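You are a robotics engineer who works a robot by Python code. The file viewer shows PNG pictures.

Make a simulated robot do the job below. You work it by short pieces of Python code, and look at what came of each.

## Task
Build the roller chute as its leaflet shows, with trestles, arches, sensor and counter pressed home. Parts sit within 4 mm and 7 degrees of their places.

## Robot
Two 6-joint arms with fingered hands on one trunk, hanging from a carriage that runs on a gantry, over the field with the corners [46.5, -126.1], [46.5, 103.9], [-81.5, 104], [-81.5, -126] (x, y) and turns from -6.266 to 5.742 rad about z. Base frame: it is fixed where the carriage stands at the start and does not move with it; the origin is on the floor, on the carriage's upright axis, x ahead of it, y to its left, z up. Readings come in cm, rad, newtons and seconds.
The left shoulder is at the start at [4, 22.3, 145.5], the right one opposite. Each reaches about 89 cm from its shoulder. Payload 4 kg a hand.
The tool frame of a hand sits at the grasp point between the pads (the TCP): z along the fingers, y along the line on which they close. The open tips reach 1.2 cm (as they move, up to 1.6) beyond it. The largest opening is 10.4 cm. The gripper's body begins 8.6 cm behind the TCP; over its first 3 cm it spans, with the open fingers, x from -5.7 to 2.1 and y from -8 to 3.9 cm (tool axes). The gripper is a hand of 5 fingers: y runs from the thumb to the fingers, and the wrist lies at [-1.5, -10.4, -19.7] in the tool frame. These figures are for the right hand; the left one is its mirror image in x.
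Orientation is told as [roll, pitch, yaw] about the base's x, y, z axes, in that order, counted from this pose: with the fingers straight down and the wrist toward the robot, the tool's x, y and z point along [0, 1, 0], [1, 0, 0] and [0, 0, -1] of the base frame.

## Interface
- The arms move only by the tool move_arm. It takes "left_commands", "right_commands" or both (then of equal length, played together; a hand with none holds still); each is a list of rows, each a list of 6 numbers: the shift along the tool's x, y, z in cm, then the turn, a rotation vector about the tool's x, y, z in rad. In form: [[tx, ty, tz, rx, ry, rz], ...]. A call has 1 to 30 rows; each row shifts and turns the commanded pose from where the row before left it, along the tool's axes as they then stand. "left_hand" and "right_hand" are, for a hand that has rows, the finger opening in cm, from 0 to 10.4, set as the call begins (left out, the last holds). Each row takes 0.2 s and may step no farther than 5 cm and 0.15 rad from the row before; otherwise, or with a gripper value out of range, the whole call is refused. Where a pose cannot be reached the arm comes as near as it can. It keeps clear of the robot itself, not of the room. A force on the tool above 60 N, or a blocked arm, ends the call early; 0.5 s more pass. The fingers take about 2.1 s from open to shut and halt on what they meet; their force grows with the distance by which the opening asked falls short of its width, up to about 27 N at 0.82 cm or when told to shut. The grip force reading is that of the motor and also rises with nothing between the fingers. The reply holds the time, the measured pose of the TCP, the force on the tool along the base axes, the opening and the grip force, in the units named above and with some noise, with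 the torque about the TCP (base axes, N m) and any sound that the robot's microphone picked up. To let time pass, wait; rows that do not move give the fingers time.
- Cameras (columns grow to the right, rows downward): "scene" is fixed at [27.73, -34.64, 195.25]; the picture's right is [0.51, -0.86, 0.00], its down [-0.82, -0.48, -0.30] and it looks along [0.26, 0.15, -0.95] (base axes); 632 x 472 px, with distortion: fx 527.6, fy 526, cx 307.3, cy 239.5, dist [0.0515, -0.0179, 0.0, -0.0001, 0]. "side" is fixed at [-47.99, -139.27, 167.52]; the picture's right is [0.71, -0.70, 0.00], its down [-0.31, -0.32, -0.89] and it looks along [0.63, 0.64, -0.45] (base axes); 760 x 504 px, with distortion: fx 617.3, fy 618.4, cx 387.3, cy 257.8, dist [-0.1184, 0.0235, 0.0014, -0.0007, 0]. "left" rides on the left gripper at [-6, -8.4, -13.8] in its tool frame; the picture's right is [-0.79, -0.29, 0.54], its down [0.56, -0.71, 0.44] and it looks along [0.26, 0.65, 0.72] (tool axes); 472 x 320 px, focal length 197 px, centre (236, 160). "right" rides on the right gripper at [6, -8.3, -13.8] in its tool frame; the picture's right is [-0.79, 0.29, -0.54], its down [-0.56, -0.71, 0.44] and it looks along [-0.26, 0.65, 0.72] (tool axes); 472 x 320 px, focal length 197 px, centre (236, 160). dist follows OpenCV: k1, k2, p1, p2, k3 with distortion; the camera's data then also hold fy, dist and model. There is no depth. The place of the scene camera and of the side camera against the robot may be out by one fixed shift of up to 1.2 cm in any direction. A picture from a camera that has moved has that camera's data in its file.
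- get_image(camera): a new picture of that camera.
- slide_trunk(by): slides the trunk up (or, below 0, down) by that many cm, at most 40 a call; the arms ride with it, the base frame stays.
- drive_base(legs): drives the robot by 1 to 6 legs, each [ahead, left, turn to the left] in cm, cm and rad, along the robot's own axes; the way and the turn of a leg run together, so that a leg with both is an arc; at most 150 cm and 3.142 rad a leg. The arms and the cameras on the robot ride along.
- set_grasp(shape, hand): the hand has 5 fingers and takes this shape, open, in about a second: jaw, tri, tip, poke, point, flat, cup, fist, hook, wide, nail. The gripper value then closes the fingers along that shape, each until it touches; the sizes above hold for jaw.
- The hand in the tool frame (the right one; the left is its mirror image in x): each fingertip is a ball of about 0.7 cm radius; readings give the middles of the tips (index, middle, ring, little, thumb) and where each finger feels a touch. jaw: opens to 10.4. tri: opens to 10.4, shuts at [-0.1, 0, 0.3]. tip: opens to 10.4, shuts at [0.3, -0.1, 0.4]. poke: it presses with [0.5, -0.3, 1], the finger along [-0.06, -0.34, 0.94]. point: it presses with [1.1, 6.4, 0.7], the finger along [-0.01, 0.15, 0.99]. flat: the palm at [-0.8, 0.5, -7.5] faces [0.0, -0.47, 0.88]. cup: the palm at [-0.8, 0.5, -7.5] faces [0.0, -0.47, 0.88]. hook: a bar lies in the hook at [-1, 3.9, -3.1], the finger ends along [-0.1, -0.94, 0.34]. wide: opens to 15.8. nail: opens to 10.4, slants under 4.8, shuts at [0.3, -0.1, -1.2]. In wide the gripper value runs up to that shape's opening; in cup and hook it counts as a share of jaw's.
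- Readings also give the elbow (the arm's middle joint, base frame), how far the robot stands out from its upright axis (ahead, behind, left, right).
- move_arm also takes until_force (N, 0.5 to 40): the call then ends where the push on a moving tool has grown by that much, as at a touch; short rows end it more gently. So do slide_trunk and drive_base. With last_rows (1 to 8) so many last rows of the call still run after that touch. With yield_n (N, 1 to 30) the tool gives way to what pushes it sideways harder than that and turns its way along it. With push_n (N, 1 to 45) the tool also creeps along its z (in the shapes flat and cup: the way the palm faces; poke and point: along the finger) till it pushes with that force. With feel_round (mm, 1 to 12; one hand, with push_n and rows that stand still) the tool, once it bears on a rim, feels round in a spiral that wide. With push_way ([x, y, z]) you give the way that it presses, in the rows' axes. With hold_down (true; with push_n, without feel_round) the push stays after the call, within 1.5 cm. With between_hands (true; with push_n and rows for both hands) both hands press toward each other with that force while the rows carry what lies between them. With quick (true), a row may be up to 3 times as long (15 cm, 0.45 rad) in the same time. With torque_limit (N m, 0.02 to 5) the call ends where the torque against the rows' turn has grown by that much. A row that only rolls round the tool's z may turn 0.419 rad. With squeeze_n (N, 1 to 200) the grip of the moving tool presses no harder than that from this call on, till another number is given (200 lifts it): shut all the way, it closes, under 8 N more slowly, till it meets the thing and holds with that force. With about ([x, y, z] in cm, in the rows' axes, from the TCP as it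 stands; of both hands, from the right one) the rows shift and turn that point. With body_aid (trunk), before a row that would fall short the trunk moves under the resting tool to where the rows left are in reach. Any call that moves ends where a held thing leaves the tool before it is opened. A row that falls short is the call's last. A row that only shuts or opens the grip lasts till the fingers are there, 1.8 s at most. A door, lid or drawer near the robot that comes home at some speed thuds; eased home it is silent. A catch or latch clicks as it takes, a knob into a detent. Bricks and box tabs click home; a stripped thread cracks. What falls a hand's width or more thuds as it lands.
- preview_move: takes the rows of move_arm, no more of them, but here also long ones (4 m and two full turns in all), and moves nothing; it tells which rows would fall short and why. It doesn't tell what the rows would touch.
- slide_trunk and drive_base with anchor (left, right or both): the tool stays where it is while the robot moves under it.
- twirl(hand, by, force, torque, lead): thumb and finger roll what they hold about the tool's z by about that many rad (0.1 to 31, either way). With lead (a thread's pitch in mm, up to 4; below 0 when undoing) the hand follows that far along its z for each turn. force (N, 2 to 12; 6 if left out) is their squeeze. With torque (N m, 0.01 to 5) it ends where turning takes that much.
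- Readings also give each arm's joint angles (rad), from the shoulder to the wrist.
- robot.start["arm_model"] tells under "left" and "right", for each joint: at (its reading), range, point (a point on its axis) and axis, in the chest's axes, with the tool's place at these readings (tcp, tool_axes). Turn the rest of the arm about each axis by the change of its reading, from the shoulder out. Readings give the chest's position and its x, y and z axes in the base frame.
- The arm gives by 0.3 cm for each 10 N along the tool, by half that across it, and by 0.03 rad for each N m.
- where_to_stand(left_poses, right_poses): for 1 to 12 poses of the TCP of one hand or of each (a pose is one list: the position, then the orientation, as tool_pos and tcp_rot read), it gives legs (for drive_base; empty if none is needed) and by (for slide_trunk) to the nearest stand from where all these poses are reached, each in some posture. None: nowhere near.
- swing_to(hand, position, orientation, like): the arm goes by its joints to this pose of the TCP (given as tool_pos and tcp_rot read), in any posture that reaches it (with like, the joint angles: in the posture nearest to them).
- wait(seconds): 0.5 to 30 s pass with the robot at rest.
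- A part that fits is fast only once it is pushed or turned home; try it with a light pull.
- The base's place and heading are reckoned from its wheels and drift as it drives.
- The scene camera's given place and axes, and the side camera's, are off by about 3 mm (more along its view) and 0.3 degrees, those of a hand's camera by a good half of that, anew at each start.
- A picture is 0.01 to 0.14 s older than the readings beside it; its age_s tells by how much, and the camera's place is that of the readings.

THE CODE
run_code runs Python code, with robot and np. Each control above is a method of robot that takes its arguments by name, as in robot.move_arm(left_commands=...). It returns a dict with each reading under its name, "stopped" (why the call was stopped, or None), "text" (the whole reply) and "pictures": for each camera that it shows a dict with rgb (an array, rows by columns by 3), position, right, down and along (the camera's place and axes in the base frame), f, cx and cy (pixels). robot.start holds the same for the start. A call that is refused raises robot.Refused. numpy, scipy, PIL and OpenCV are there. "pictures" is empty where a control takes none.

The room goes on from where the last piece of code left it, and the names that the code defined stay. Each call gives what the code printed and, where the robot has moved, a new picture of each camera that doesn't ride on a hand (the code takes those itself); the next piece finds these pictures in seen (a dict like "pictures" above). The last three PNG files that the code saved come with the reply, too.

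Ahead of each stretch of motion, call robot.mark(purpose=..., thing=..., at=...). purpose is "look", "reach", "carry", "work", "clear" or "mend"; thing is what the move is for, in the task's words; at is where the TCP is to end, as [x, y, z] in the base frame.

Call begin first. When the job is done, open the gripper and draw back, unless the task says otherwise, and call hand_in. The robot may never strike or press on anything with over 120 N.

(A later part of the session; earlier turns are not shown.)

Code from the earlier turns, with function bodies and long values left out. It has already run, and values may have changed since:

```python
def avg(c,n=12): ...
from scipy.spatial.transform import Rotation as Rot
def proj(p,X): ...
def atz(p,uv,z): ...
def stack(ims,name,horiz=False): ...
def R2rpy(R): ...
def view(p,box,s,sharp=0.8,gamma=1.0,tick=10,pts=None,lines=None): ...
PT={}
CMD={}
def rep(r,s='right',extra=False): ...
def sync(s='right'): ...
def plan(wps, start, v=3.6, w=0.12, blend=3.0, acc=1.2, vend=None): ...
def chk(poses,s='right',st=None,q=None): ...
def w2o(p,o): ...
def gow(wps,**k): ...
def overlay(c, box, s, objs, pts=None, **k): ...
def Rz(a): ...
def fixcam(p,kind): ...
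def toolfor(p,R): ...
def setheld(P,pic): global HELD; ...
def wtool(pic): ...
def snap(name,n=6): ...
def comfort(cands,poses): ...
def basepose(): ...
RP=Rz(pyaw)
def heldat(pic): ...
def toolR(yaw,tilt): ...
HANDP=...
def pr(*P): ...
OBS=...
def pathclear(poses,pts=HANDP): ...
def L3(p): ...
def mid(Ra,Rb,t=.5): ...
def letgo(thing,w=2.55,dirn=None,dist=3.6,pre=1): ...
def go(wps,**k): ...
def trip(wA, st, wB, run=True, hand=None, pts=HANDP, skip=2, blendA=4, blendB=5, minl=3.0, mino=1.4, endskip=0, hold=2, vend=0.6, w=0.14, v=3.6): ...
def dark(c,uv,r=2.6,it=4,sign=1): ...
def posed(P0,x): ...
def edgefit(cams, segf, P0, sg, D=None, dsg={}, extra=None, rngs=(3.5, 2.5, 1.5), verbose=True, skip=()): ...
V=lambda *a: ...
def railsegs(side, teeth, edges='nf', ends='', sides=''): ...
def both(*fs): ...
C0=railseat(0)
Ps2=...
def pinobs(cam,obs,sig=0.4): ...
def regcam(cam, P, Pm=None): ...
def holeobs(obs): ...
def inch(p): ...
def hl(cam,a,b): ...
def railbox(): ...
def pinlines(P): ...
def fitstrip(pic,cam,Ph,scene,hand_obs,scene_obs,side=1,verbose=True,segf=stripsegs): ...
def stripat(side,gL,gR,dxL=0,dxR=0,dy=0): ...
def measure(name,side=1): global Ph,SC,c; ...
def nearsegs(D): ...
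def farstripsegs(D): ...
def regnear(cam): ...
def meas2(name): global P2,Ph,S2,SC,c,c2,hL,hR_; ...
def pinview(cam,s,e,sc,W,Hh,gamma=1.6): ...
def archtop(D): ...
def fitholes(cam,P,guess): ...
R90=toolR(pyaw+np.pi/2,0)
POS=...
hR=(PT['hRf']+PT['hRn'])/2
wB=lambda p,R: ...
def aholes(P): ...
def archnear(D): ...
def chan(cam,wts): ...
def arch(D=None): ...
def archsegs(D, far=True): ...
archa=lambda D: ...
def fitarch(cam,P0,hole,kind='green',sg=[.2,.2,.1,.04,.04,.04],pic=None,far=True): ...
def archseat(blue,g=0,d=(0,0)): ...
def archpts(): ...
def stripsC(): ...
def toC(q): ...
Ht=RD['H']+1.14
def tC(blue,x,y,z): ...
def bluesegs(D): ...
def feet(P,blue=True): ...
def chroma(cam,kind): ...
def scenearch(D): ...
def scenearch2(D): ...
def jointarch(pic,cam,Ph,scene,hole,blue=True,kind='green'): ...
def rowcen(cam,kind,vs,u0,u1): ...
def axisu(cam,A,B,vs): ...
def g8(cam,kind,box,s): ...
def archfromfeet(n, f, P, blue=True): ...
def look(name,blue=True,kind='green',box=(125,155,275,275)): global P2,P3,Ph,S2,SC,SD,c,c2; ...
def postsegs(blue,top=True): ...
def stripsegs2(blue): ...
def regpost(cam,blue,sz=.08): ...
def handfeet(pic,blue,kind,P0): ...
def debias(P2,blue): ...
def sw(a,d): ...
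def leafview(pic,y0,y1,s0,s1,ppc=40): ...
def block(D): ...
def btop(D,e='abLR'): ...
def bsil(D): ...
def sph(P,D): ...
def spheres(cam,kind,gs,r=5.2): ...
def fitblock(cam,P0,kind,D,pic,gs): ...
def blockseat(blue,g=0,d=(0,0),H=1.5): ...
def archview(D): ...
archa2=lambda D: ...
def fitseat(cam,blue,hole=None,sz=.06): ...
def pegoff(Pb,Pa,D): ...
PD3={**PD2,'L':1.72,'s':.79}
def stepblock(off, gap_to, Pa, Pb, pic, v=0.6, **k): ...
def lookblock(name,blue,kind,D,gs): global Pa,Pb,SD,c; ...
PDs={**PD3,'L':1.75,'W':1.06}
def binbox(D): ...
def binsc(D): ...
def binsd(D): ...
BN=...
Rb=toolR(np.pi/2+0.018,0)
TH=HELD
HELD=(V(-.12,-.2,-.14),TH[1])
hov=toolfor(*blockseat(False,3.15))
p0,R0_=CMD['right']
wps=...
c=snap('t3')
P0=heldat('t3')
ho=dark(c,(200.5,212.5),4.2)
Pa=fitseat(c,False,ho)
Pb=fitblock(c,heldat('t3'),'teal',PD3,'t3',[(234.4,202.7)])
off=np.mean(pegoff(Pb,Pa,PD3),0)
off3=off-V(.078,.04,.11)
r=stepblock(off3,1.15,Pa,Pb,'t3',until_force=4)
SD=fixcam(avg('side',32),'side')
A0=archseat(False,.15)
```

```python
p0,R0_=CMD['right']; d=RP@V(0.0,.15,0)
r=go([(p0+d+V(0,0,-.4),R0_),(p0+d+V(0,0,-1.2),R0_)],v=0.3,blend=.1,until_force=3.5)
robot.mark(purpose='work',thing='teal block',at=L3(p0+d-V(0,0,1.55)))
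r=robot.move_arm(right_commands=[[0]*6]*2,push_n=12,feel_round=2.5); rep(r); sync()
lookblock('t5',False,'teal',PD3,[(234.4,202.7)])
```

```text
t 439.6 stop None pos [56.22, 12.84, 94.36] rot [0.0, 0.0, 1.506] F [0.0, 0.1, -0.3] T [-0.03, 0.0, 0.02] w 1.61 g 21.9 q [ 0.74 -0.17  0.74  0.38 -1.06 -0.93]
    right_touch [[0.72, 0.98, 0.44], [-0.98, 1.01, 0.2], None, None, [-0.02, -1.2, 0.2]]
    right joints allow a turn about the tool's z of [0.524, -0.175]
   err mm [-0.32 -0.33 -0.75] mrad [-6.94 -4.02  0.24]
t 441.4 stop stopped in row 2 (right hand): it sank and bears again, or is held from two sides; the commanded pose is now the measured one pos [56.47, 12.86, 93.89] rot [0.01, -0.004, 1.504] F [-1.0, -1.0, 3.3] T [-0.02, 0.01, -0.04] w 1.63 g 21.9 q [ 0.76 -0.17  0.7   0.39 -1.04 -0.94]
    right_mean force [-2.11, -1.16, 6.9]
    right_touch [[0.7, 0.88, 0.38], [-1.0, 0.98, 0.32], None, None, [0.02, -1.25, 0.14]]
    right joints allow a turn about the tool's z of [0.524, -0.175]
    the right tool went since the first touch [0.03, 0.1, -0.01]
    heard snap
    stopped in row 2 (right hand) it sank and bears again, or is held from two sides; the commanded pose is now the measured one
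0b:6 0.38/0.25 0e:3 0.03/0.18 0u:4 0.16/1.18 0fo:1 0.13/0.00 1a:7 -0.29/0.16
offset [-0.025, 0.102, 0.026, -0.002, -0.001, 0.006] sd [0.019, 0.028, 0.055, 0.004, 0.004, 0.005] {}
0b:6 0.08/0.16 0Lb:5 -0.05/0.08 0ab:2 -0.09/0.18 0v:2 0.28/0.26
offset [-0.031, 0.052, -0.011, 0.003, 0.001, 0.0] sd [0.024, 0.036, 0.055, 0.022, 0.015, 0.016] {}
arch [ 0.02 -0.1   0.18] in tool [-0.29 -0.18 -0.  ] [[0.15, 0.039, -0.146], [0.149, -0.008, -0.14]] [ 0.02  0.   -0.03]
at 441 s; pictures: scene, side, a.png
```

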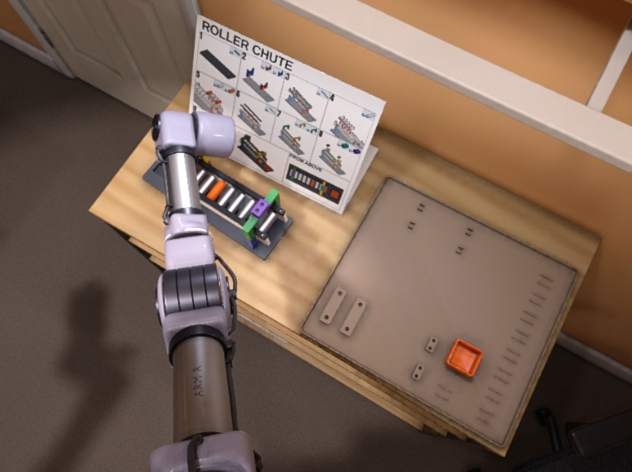

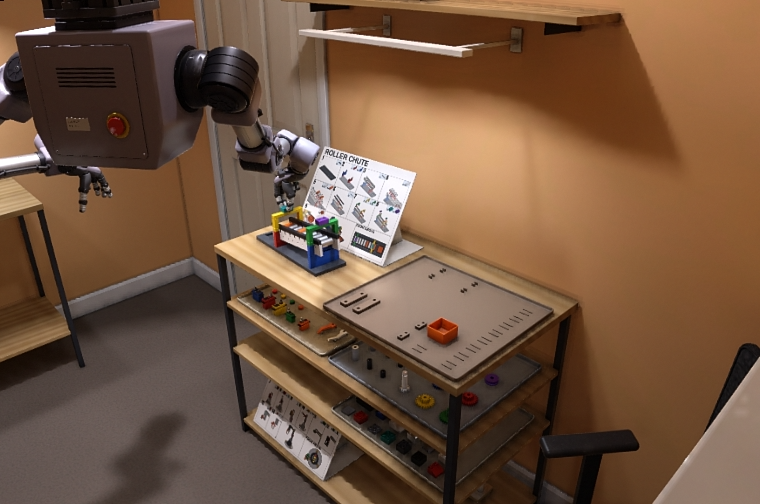

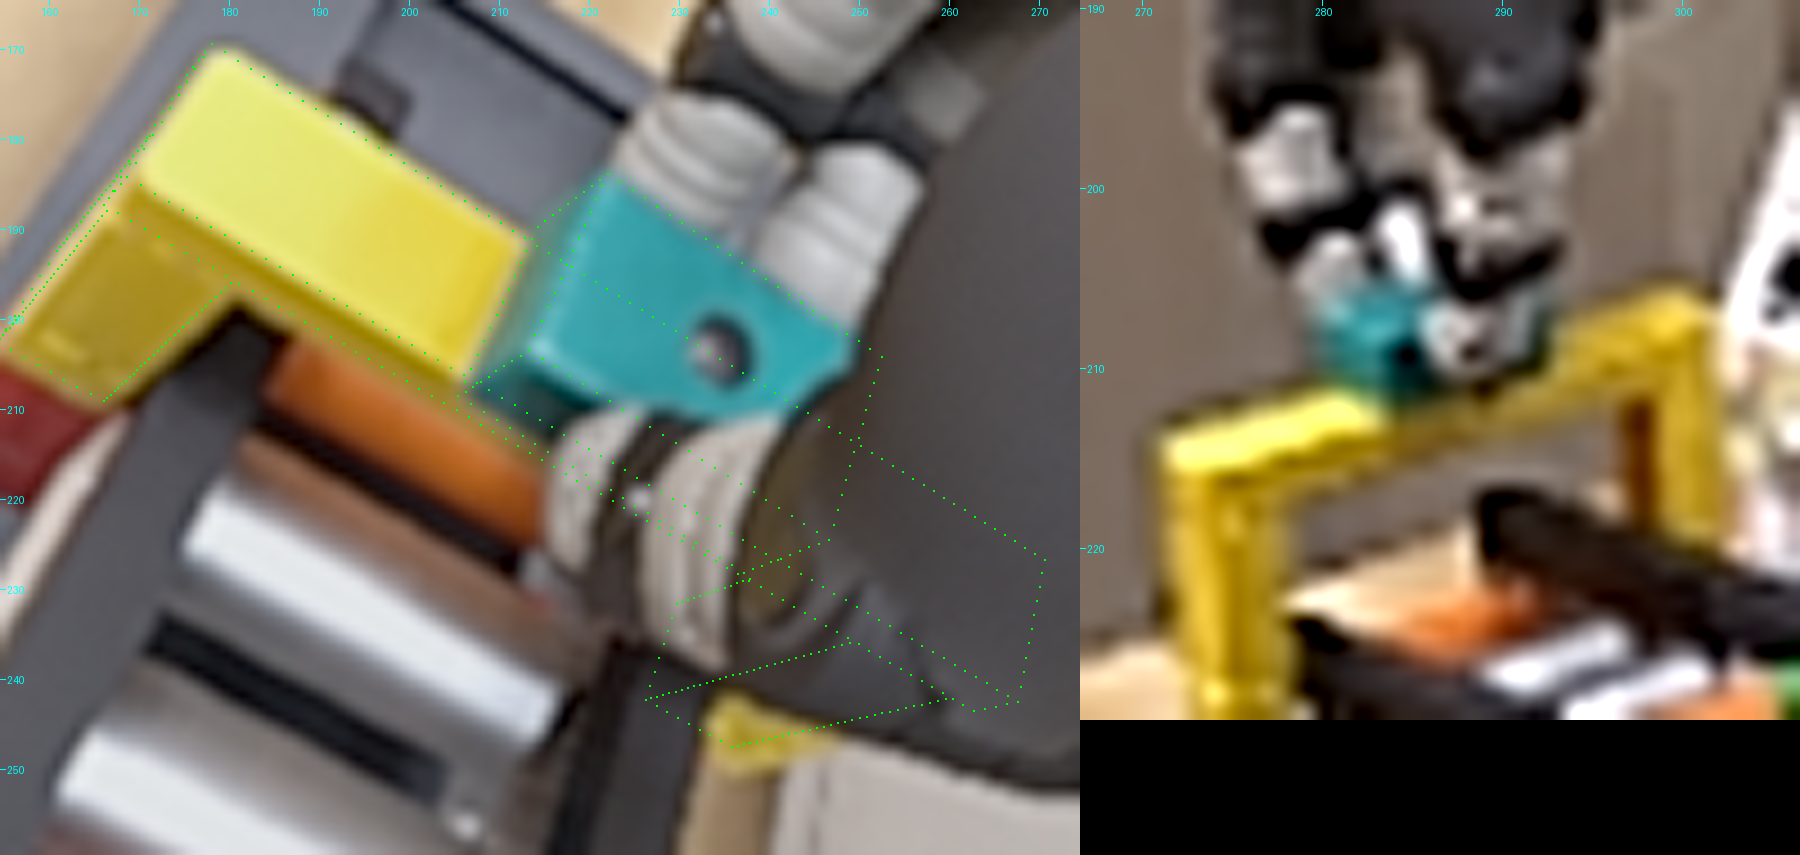

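```python
PK=np.mean([PT[k] for k in('pkFL','pkFR','pkNR','pkNL')],0); print(PK,[RP.T@(PT[k]-PK) for k in('pkFL','pkFR','pkNR','pkNL')], RP.T@(PK-hR))
print('strip end',RP.T@(C0[0]+C0[1]@V(-3.22,13.56,Ht)-PK),'rail end',RP.T@(C0[0]+C0[1]@V(-3.22,13.63,0)-PK))
ND={'L':2.78,'H':3.2,'t':.3}; BN=(V(51.97,-57.1,83.6),BN[1])
Rn=toolR(np.pi/2+0.018,0); npk=BN[0]+BN[1]@V(0,2.63,-.55)
npl=PK+RP@V(0,2.63,-.5+3.2-.55)
POS['npick']=[(npk,Rn),(npk+[0,0,8],Rn)]; POS['nplace']=[(npl,R90),(npl+[0,0,14],R90)]
here=np.array([np.r_[basepose(),145.6]]); print(comfort(here,pr(*POS['npick'])),comfort(here,pr(*POS['nplace'])))
c3_=np.array([(x,y,a,145.6) for x in range(-12,17,2) for y in range(-24,13,2) for a in np.arange(0.4,1.41,0.1)])
m=comfort(c3_,pr(*POS['nplace'])).min(1); m2=comfort(c3_,pr(*POS['npick'])).min(1); dd=np.hypot(c3_[:,0]+2,c3_[:,1]+17)+40*np.abs(c3_[:,2]-.6)
for th_ in(.3,.45,.6):
    ok=np.where(m>th_)[0]; o=ok[np.argsort(dd[ok])[:4]]; print(th_,[(c3_[i,:3].round(1).tolist(),float(m[i].round(2))) for i in o])
o=np.argsort(-np.minimum(m,m2))[:4]; print([(c3_[i,:3].round(1).tolist(),float(m[i].round(2)),float(m2[i].round(2))) for i in o])
print(HANDP)
```

```text
[56.99 20.67 81.42] [array([2.94, 2.85, 0.02]), array([ 2.94, -2.98, -0.01]), array([-2.92, -2.85, -0.01]), array([-2.96,  2.98, -0.01])] [-0.01  7.96  0.01]
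strip end [-3.21 -3.83  6.73] rail end [-3.21 -4.22  2.12]
[[0.28 0.7 ]] [[-0.53 -0.19]]
0.3 [([4.0, -8.0, 0.8], 0.31), ([0.0, 2.0, 0.6], 0.31), ([0.0, -2.0, 0.7], 0.31), ([2.0, -2.0, 0.7], 0.33)]
0.45 [([2.0, -8.0, 0.9], 0.46), ([2.0, -12.0, 1.0], 0.48), ([4.0, -14.0, 1.0], 0.45), ([0.0, -2.0, 0.8], 0.46)]
0.6 [([0.0, -6.0, 1.0], 0.6), ([0.0, -10.0, 1.1], 0.65), ([0.0, -14.0, 1.2], 0.61), ([2.0, -10.0, 1.1], 0.62)]
[([8.0, -8.0, 0.6], 0.04, 0.18), ([10.0, -6.0, 0.6], 0.02, 0.13), ([6.0, -10.0, 0.7], 0.08, 0.01), ([10.0, -8.0, 0.6], -0.0, 0.06)]
[[  0.    0.    1.1]
 [  3.7   0.    1. ]
 [ -3.7   0.    1. ]
 [  2.    4.5  -3. ]
 [ -2.    4.5  -3. ]
 [ -5.8   4.   -4. ]
 [  2.2   4.   -9. ]
 [ -5.8   4.   -9. ]
 [  0.   -5.   -4. ]
 [  8.   -8.3 -13.8]
 [  6.  -11.  -13.8]
 [ -6.    0.  -19. ]
 [  3.    0.  -19. ]
 [ -8.  -10.  -20. ]]
at 441 s; pictures: none, as the robot has not moved
```

```python
OBS['yarch']=([51,11.4,80],[61.9,14.1,94.2]); OBS.pop('bin',None)
npk=BN[0]+BN[1]@V(0,2.63,-.55)-Rn@V(-0.1,-0.1,0)
p0,R0_=CMD['right']; up=p0+V(-0.2,0,3.6)
wps=[w2o([55.5,5,100.2],mid(R0_,Rn,.2)),w2o([54,-12,100.2],mid(R0_,Rn,.5)),w2o([52.5,-41,93.5],Rn),w2o(npk+[0,1.5,6.2],Rn),w2o(npk+[0,0,3.2],Rn)]
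PA=plan(wps,(up,R0_),blend=5); Q,e=chk(PA+[w2o(npk,Rn)]); print(len(PA),pathclear(PA),e,Q.min(0),Q.max(0),np.abs(np.diff(Q[:-1],axis=0)).max())
assert pathclear(PA)[0][0]>1.5 and e<.2
letgo('teal block',w=3.0,dirn=up-p0,dist=3.6,pre=2)
robot.mark(purpose='reach',thing='orange bin',at=L3(w2o(npk,Rn)[0]))
r=go(wps,hand=2.0,blend=5,hold=2,vend=0.6)
c=snap('b1'); SC=fixcam(avg('scene',10),'scene'); SD=fixcam(avg('side',12),'side')
overlay(c,(140,165,300,300),8,[(binbox(ND),*BN)],gamma=.7).save('a.png')
Bs=blockseat(False,.15)
stack([overlay(SD,(262,195,316,245),16,[(block(PDs),*Bs)],gamma=.9),overlay(regcam(SC,Ps2),(138,135,218,200),12,[(block(PDs),*Bs)],gamma=.8,pts=list(proj(SC,np.array([PT[k] for k in('pkFL','pkFR','pkNR','pkNL')]))))],'b.png',True)
```

```text
22 ((2.6, 'yarch'), np.float64(14.0)) 0.00046621073367415295 [-0.42 -0.17  0.58  0.36 -1.53 -2.09] [ 0.68  1.11  1.81  1.97 -0.9  -0.8 ] 0.16932671704477142
t 444.0 stop None pos [56.02, 12.75, 97.42] rot [0.008, -0.004, 1.504] F [0.8, -0.3, -0.4] T [0.01, 0.01, 0.01] w 2.85 g 0.1 q [ 0.71 -0.18  0.89  0.35 -1.17 -0.88]
    right joints allow a turn about the tool's z of [0.524, -0.349]
t 449.1 stop None pos [51.97, -54.38, 86.11] rot [0.0, 0.0, 1.592] F [-0.6, 0.3, -0.2] T [0.02, -0.01, -0.01] w 1.97 g 0.0 q [-0.17  0.96  0.89  1.87 -1.2  -1.93]
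    right_mean force [0.22, -0.2, -0.33]
    right joints allow a turn about the tool's z of [0.873, -0.524]
   err mm [ 1.91 -0.57 -0.87] mrad [ 1.14 -1.05  3.85]
at 449 s; pictures: scene, side, a.png, b.png
```

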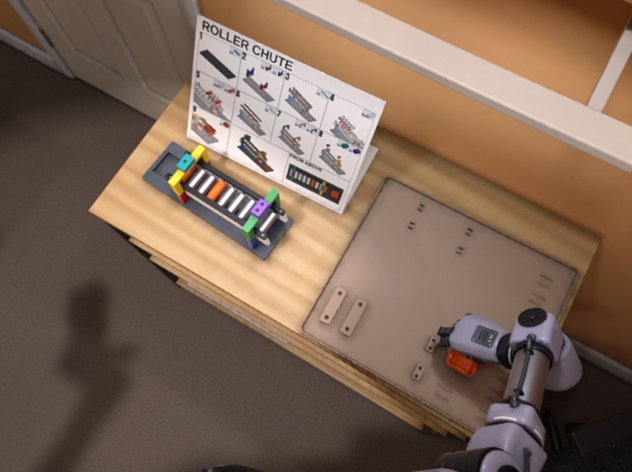

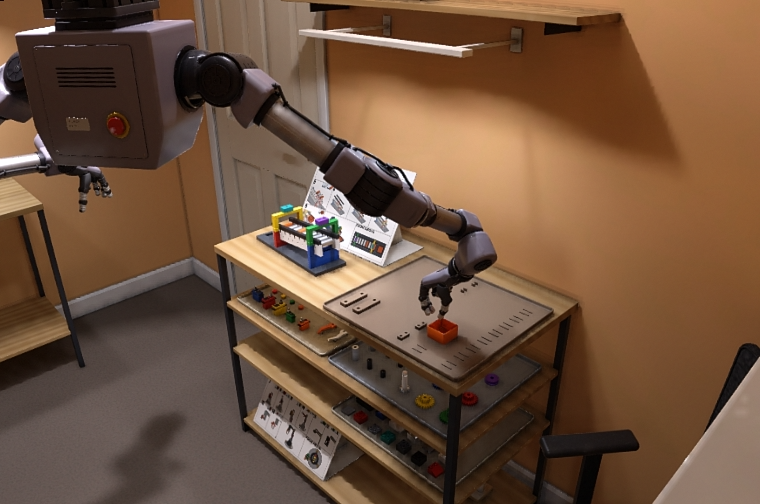

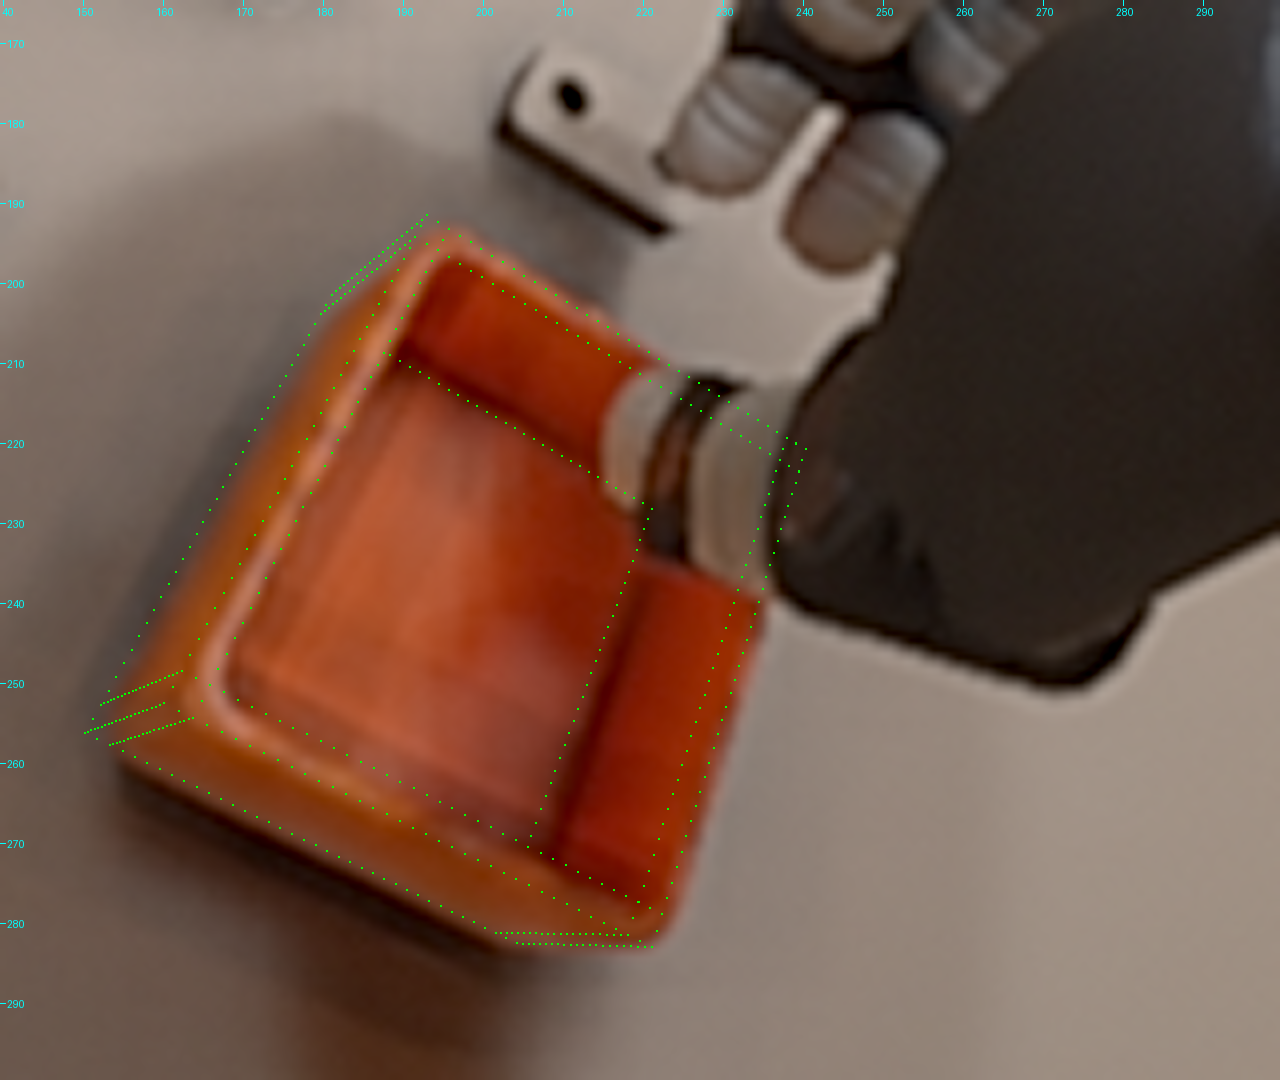

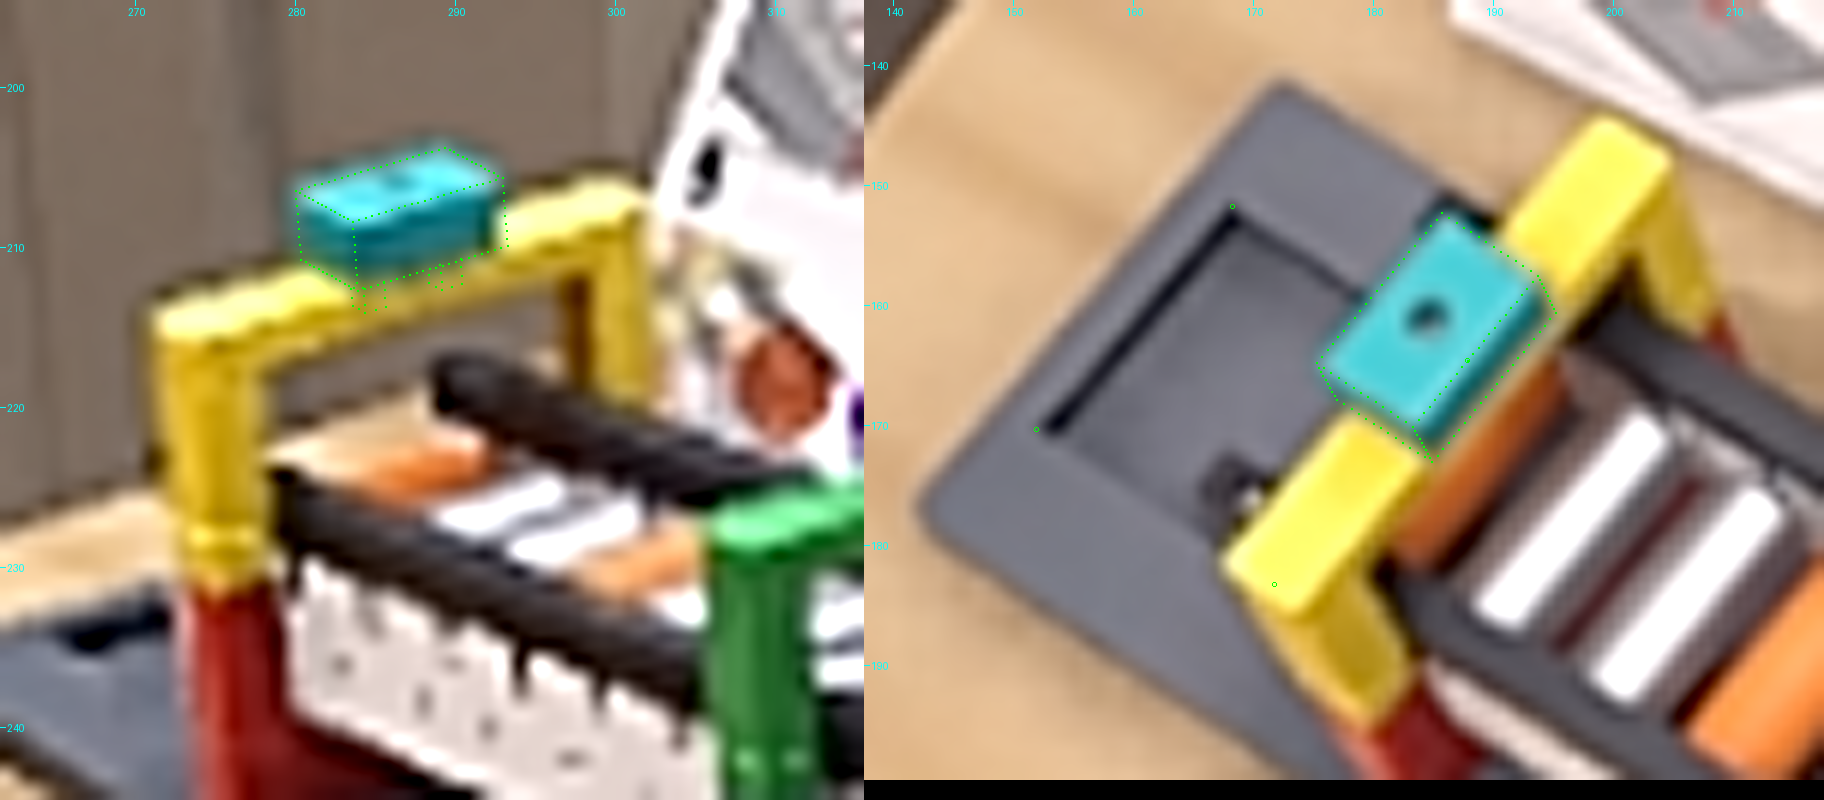

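```python
def binhand(D):
    L,H=D['L'],D['H']; b=D.get('b',L)
    return [('x+',V(L,-L+.6,0),V(L,0,0),5),('y+',V(-L+.6,L,0),V(-.6,L,0),4),('x-b',V(-b,-L+.6,-H),V(-b,L-.6,-H),7),('y-b',V(-L+.6,-b,-H),V(L-.6,-b,-H),7)]
def binrim(D):
    L,t=D['L'],D['t']; return [('xi',V(-L+t,-L+.8,0),V(-L+t,L-.8,0),7),('yi',V(-L+.8,L-t,0),V(-.6,L-t,0),4)]
BN2,ND2=edgefit([(chroma(c,'orange'),.4,binhand),(chan(c,[0,2,1]),.4,binrim)],None,BN,[.2,.2,.05,.002,.002,.02],{**ND,'b':2.72},{'L':.04,'t':.05,'b':.05},rngs=(3.5,2.5,1.5))
print(BN2[0],np.arctan2(BN2[1][1,0],BN2[1][0,0])); im1=overlay(c,(140,180,260,300),7,[(binbox(ND2),*BN2)],gamma=.7)
assert np.linalg.norm(BN2[0]-BN[0])<.45
npk=BN2[0]+BN2[1]@V(0,ND2['L']-.15,-.55)-Rn@V(-0.1,-0.15,0); CMD['right']=w2o(*wtool('b1'))
r=gow([(npk,Rn)],v=1.2,acc=.6,vend=.4,until_force=3); assert not r['stopped']
r=robot.move_arm(right_commands=[[0]*6],right_hand=0.0,squeeze_n=14); rep(r); print(r['right_fingertips'])
c=snap('b2',4); setheld(BN2,'b2'); print(HELD)
stack([im1,overlay(c,(145,175,275,305),7,[(binbox(ND2),*BN2)],gamma=.7)],'a.png',True)
```

```text
0x+:5 0.38/0.28 0y+:4 0.42/0.13 0x-b:7 -0.20/0.06 0y-b:7 -0.23/0.24 1xi:5 -0.01/0.09 1yi:4 0.14/0.21
offset [0.14, -0.038, 0.02, -0.0, -0.0, -0.013] sd [0.023, 0.023, 0.049, 0.002, 0.002, 0.005] {'L': 2.814, 't': 0.199, 'b': 2.797}
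[ 52.11 -57.14  83.62] 0.005620325820513192
t 450.8 stop None pos [51.85, -54.32, 83.08] rot [0.0, 0.0, 1.592] F [-0.4, 0.2, 0.0] T [0.02, 0.04, 0.01] w 1.97 g 0.1 q [ 0.04  0.86  0.61  1.73 -1.27 -2.08]
    right joints allow a turn about the tool's z of [0.873, 0.0]
   err mm [-1.24 -0.48  0.31] mrad [ 0.67 -0.78  4.  ]
t 452.1 stop None pos [51.85, -54.32, 83.08] rot [0.0, 0.002, 1.592] F [0.8, -0.6, 0.3] T [0.03, 0.02, -0.03] w 0.12 g 13.7 q [ 0.04  0.86  0.61  1.73 -1.27 -2.07]
    right_mean force [0.12, -0.01, -0.13]
    right_touch [[0.62, 0.16, 0.42], [-0.89, -0.15, 0.35], None, None, [-0.15, -0.25, 0.2]]
    right joints allow a turn about the tool's z of [0.873, 0.0]
[[0.57, 0.6, 0.38], [-1.0, 0.4, 0.35], [-2.68, -0.71, -5.72], [-4.19, -1.01, -6.31], [0.01, -0.8, 0.21]]
(array([-0.18, -2.76, -0.52]), array([[-1.  , -0.02,  0.  ],
       [-0.02,  1.  ,  0.  ],
       [-0.  ,  0.  , -1.  ]]))
at 452 s; pictures: scene, side, a.png
```

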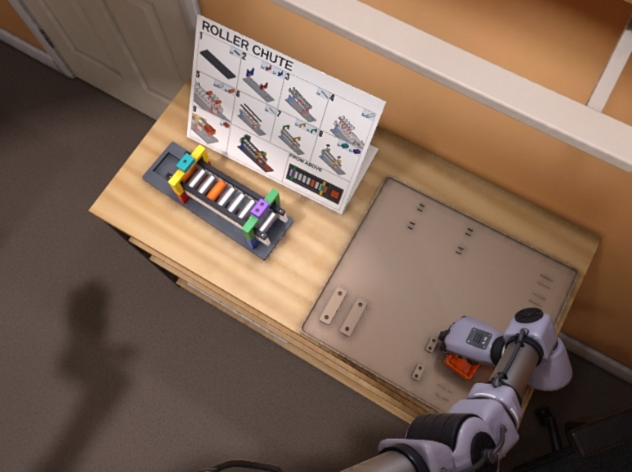

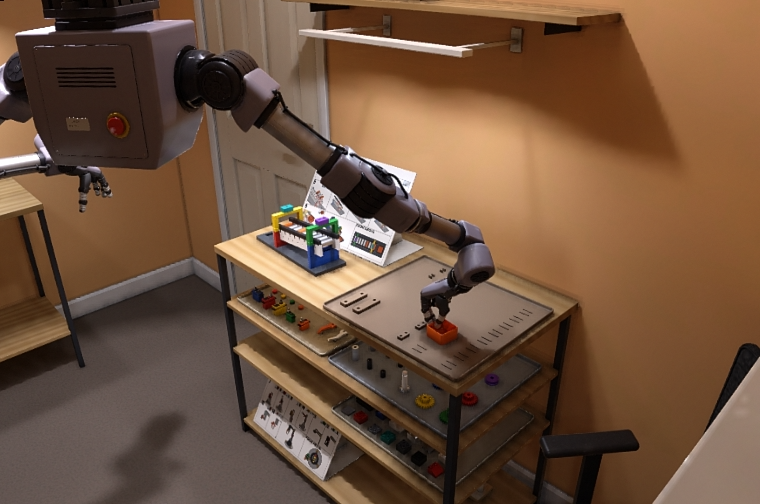

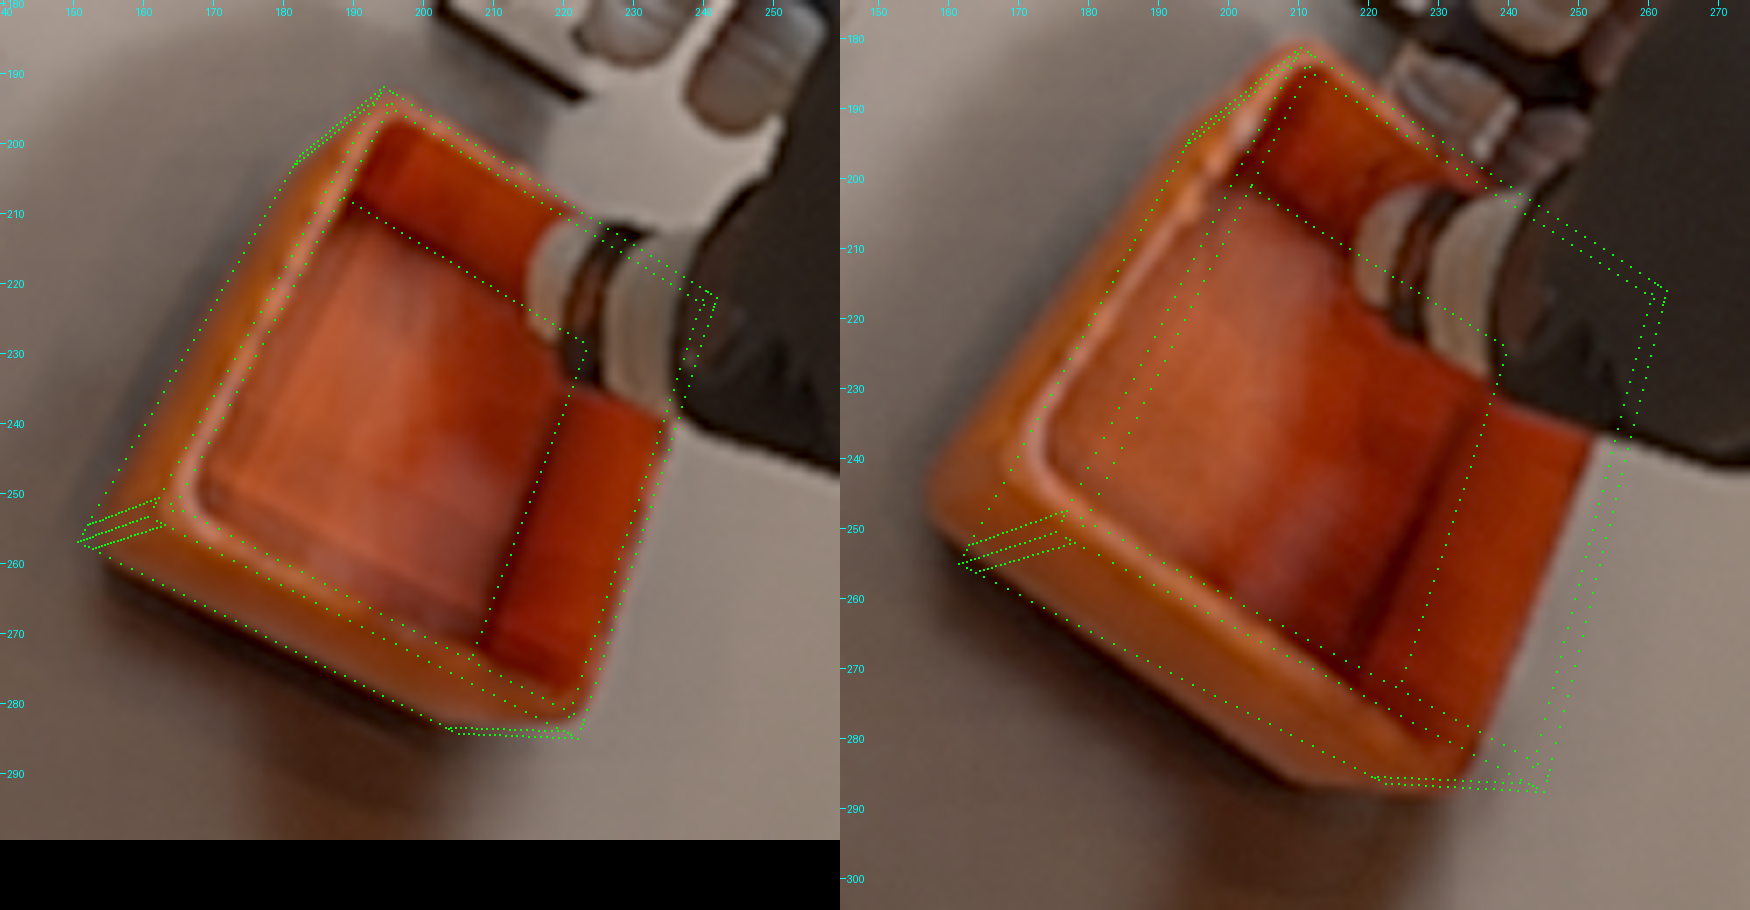

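```python
robot.mark(purpose='carry',thing='orange bin',at=L3(w2o(npl,R90)[0]))
p0,R0_=CMD['right']; r=go([(p0+V(0,0.1,2.5),R0_)],v=1.0,acc=.5,vend=.8,hold=1)
c=snap('b3',4); P0=heldat('b3'); gpt=P0[0]+P0[1]@V(0,2.7,0); P0=(gpt+Rz(-.15)@(P0[0]-gpt),Rz(-.15)@P0[1])
def fitbin(cam,P0,sg=[.2,.2,.08,.05,.04,.05]):
    P,_=edgefit([(chroma(cam,'orange'),.4,binhand),(chan(cam,[0,2,1]),.4,binrim)],None,P0,sg,ND2,{},rngs=(4.5,3,2,1.5)); return P
P=fitbin(c,P0); setheld(P,'b3'); print(HELD,Rot.from_matrix(P[1]).as_rotvec())
overlay(c,(145,170,275,305),8,[(binbox(ND2),*P)],gamma=.7).save('a.png')
view(fixcam(avg('side',8),'side'),(415,290,470,350),14,gamma=.7).save('b.png')
```

```text
t 453.5 stop None pos [51.87, -53.97, 85.64] rot [0.0, 0.002, 1.592] F [-0.4, 0.3, -0.1] T [0.01, -0.02, 0.01] w 0.08 g 13.6 q [-0.14  0.94  0.87  1.85 -1.2  -1.94]
    right_touch [[0.71, 0.13, 0.43], [-0.88, -0.08, 0.29], None, None, [-0.07, -0.34, 0.09]]
    right joints allow a turn about the tool's z of [0.873, -0.349]
   err mm [-0.79  1.4   1.16] mrad [ 1.2  -1.65  1.92]
0x+:5 0.13/0.21 0y+:4 0.25/0.28 0x-b:7 -0.06/0.11 0y-b:7 -0.10/0.23 1xi:7 -0.01/0.21 1yi:4 0.22/0.60
offset [-0.074, -0.081, 0.078, -0.031, -0.005, 0.023] sd [0.012, 0.066, 0.041, 0.024, 0.005, 0.005] {}
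(array([ 0.31, -2.79, -0.6 ]), array([[-0.99, -0.14,  0.  ],
       [-0.14,  0.99,  0.03],
       [-0.01,  0.03, -1.  ]])) [-0.03 -0.   -0.12]
at 454 s; pictures: scene, side, a.png, b.png
```

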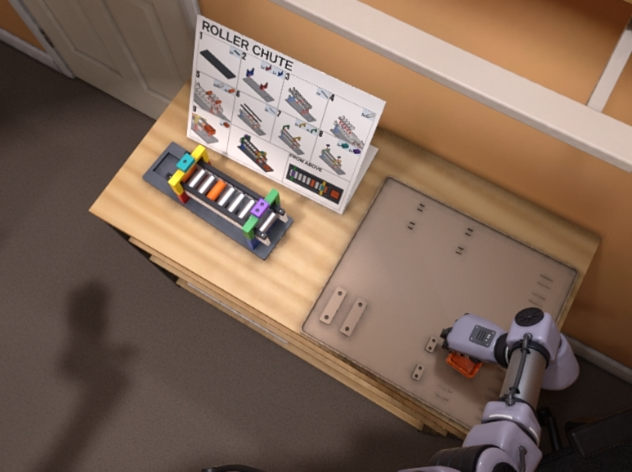

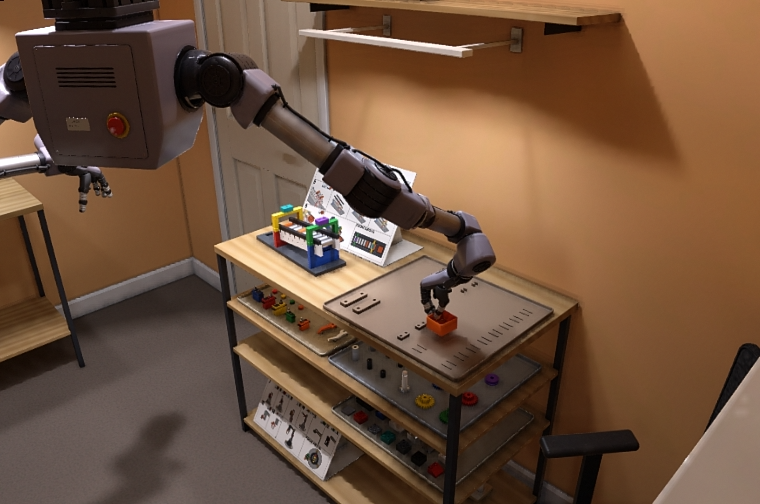

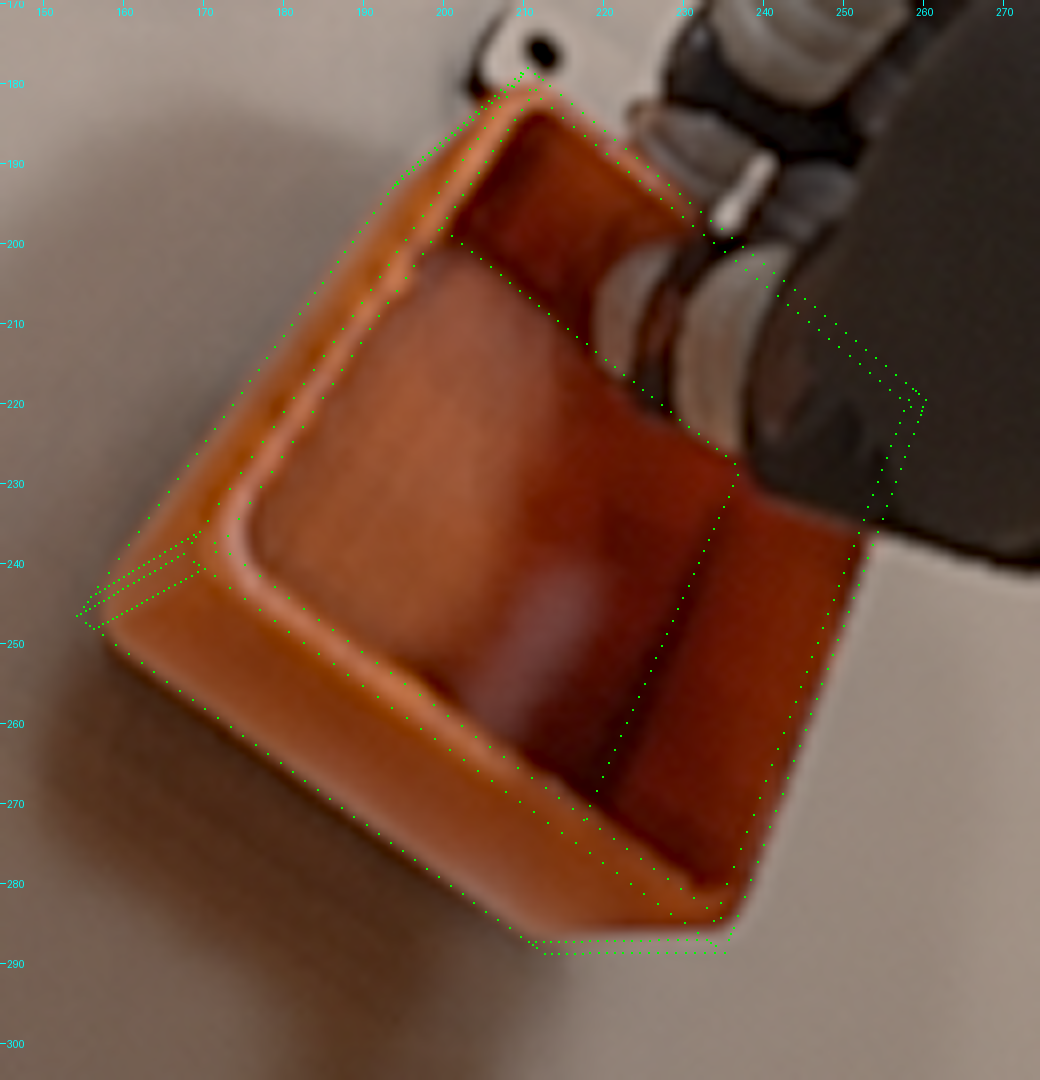

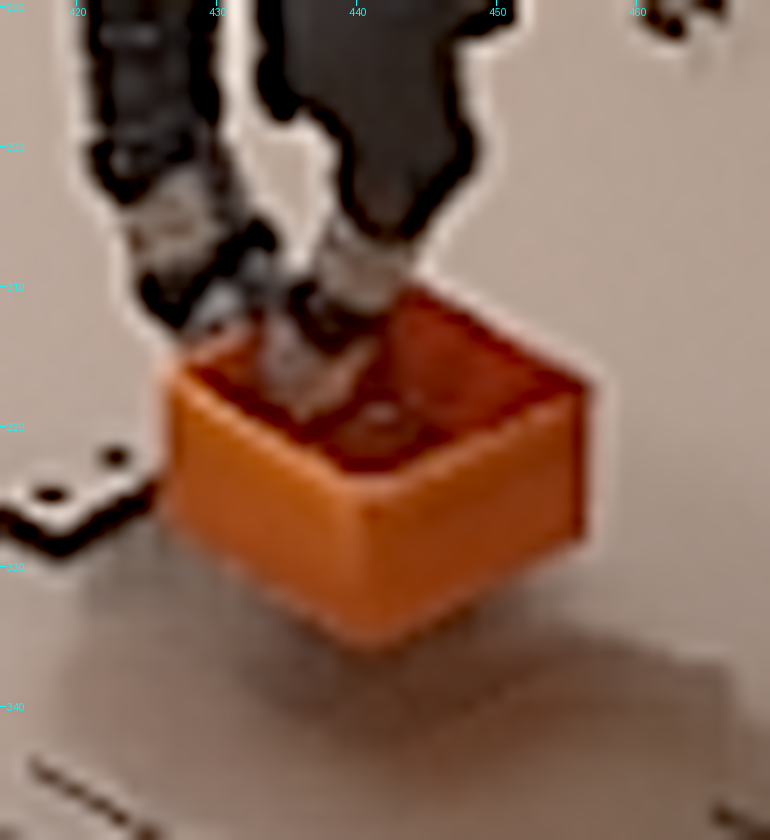

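```python
import inspect
print(OBS); print(CMD['right'][0], basepose())
print(HANDP.min(0),HANDP.max(0))
print({k:v for k,v in PT.items() if k.startswith('pk')})
sc=fixcam(avg('scene',4),'scene'); sd=fixcam(avg('side',4),'side')
from PIL import Image
Image.fromarray(np.clip(sc['rgb'],0,255).astype(np.uint8)).resize((1264,944),Image.LANCZOS).save('sc.png')
Image.fromarray(np.clip(sd['rgb'],0,255).astype(np.uint8)).resize((1520,1008),Image.LANCZOS).save('sd.png')
```

```text
{'chuteH': ([49.5, -10.6, 80], [61, 0, 91.0]), 'chuteM': ([50, 0, 80], [61.5, 9, 90.0]), 'chuteL': ([50.5, 9, 80], [62, 17.5, 89.0]), 'garch': ([49.6, -8.2, 80], [60.7, -5.2, 96.3]), 'yarch': ([51, 11.4, 80], [61.9, 14.1, 94.2])}
[ 51.95 -54.15  85.57] [ -2.14 -17.23   0.6 ]
[ -8. -11. -20.] [8.  4.5 1.1]
{'pkFL': array([60.12, 23.31, 81.44]), 'pkFR': array([59.72, 17.5 , 81.41]), 'pkNR': array([53.88, 18.02, 81.41]), 'pkNL': array([54.24, 23.85, 81.41])}
at 454 s; pictures: sc.png, sd.png
```

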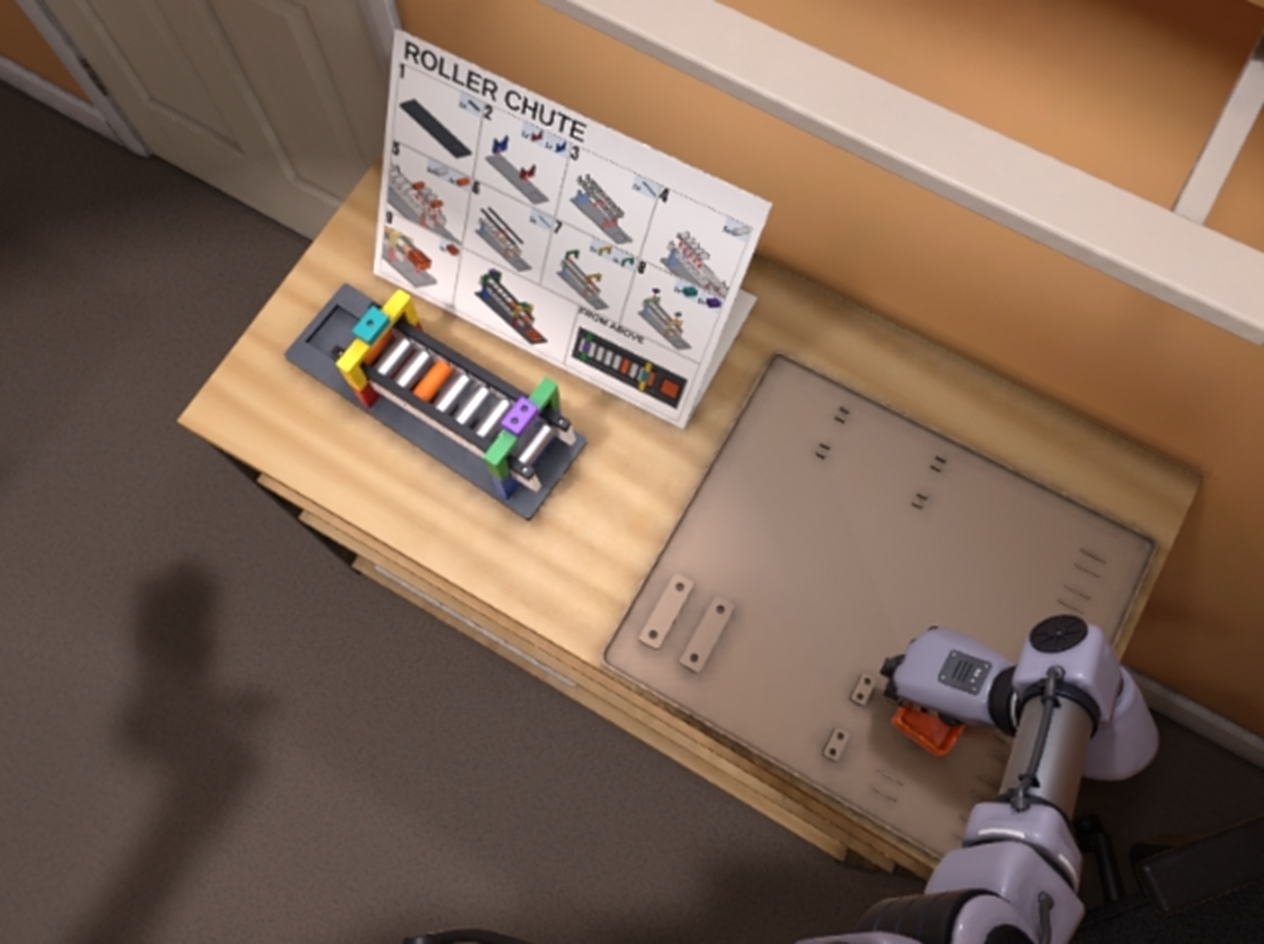

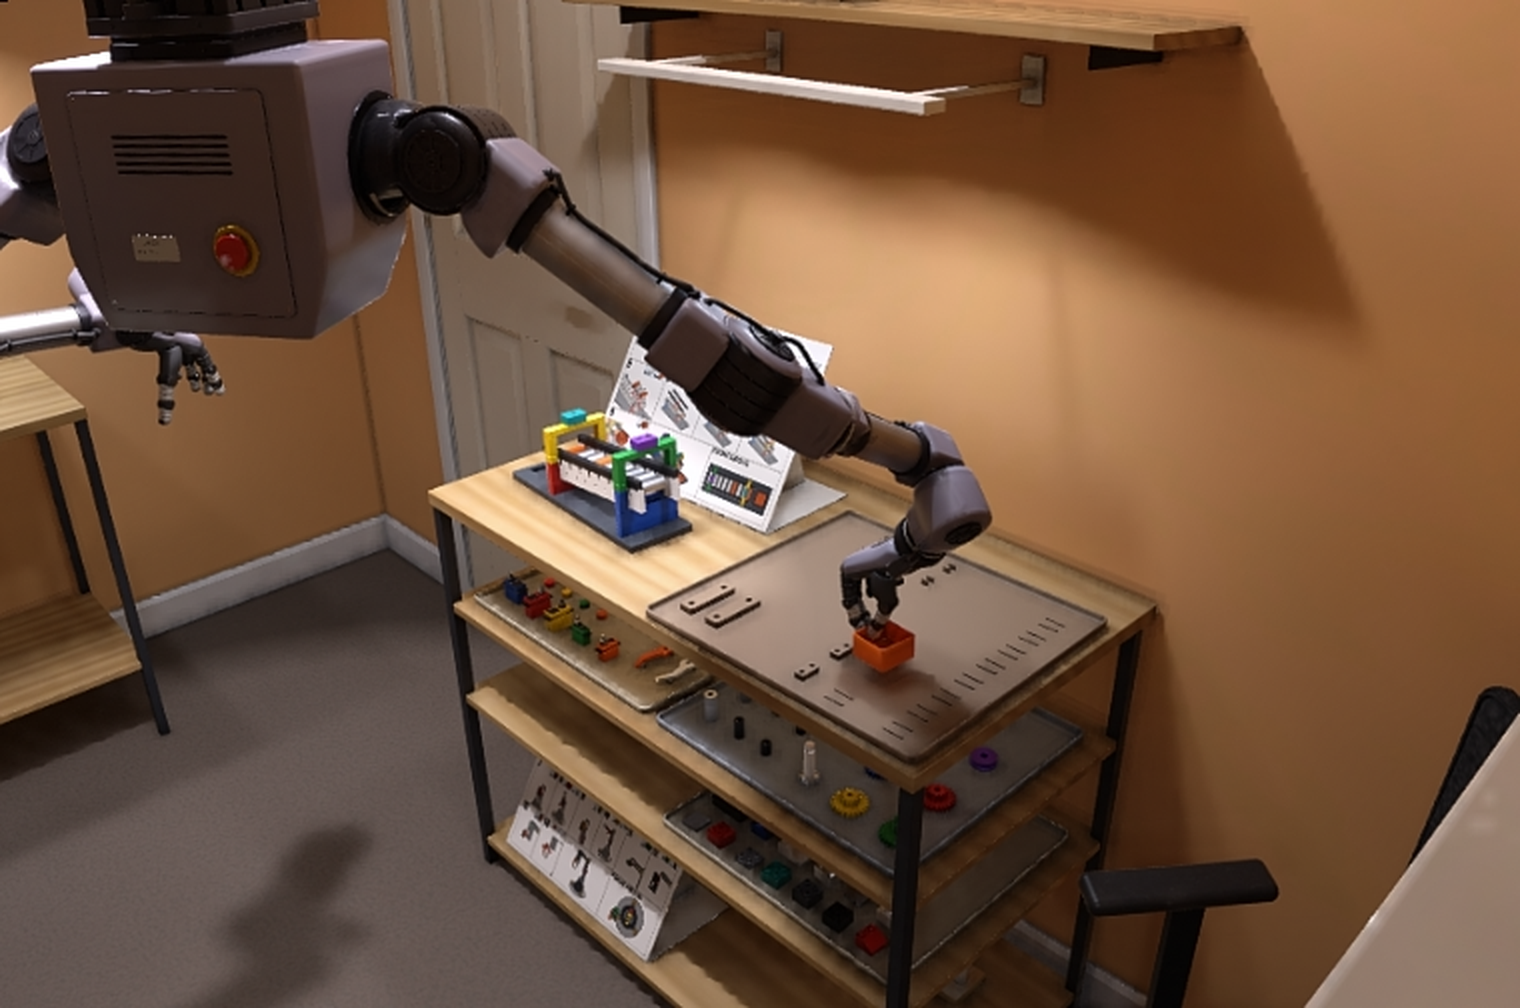

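```python
binP=np.array([[sx*2.85,sy*2.85,z] for sx in(-1,0,1) for sy in(-1,0,1) for z in(0,-3.2)])
BP=binP@HELD[1].T+HELD[0]
PTS=np.r_[HANDP,BP]
seat=np.array([PK[0],PK[1],84.1])
pS,RS=toolfor(seat,RP); print(pS,R2rpy(RS) if 'R2rpy' in globals() else None)
stB=(0,-10,1.1)
def wB(p,R):
    return [w2o(np.array([pS[0]-3,pS[1]-6,102.0]),RS), w2o(np.array([pS[0],pS[1]+0.6,99.0]),RS), w2o(np.array([pS[0],pS[1]+0.4,94.0]),RS)]
wA=[(np.array([51,-50,92.]),[0,0,1.5]),(np.array([46,-32,101.5]),[0,0,1.15])]
trip(wA,stB,wB,run=False,pts=PTS)
print(atz(sd,(40,207),78) if True else 0)
```

```text
[57.08 23.5  83.59] [ 0.   -0.03  1.65]
after drive [ 49.33   0.08 101.5 ] rows 10 11 ik 22.88 23.69 [-1.15  0.97  0.97  1.9  -1.15 -2.42] [-0.21  2.57  2.13  2.86  0.63  0.12] step 0.7 clear ((20.9, 'garch'), np.float64(27.5)) ((2.5, 'garch'), np.float64(21.4)) ((2.4, 'chuteL'), np.float64(10.7))
[  8.36 117.26  78.  ]
at 454 s; pictures: none, as the robot has not moved
```

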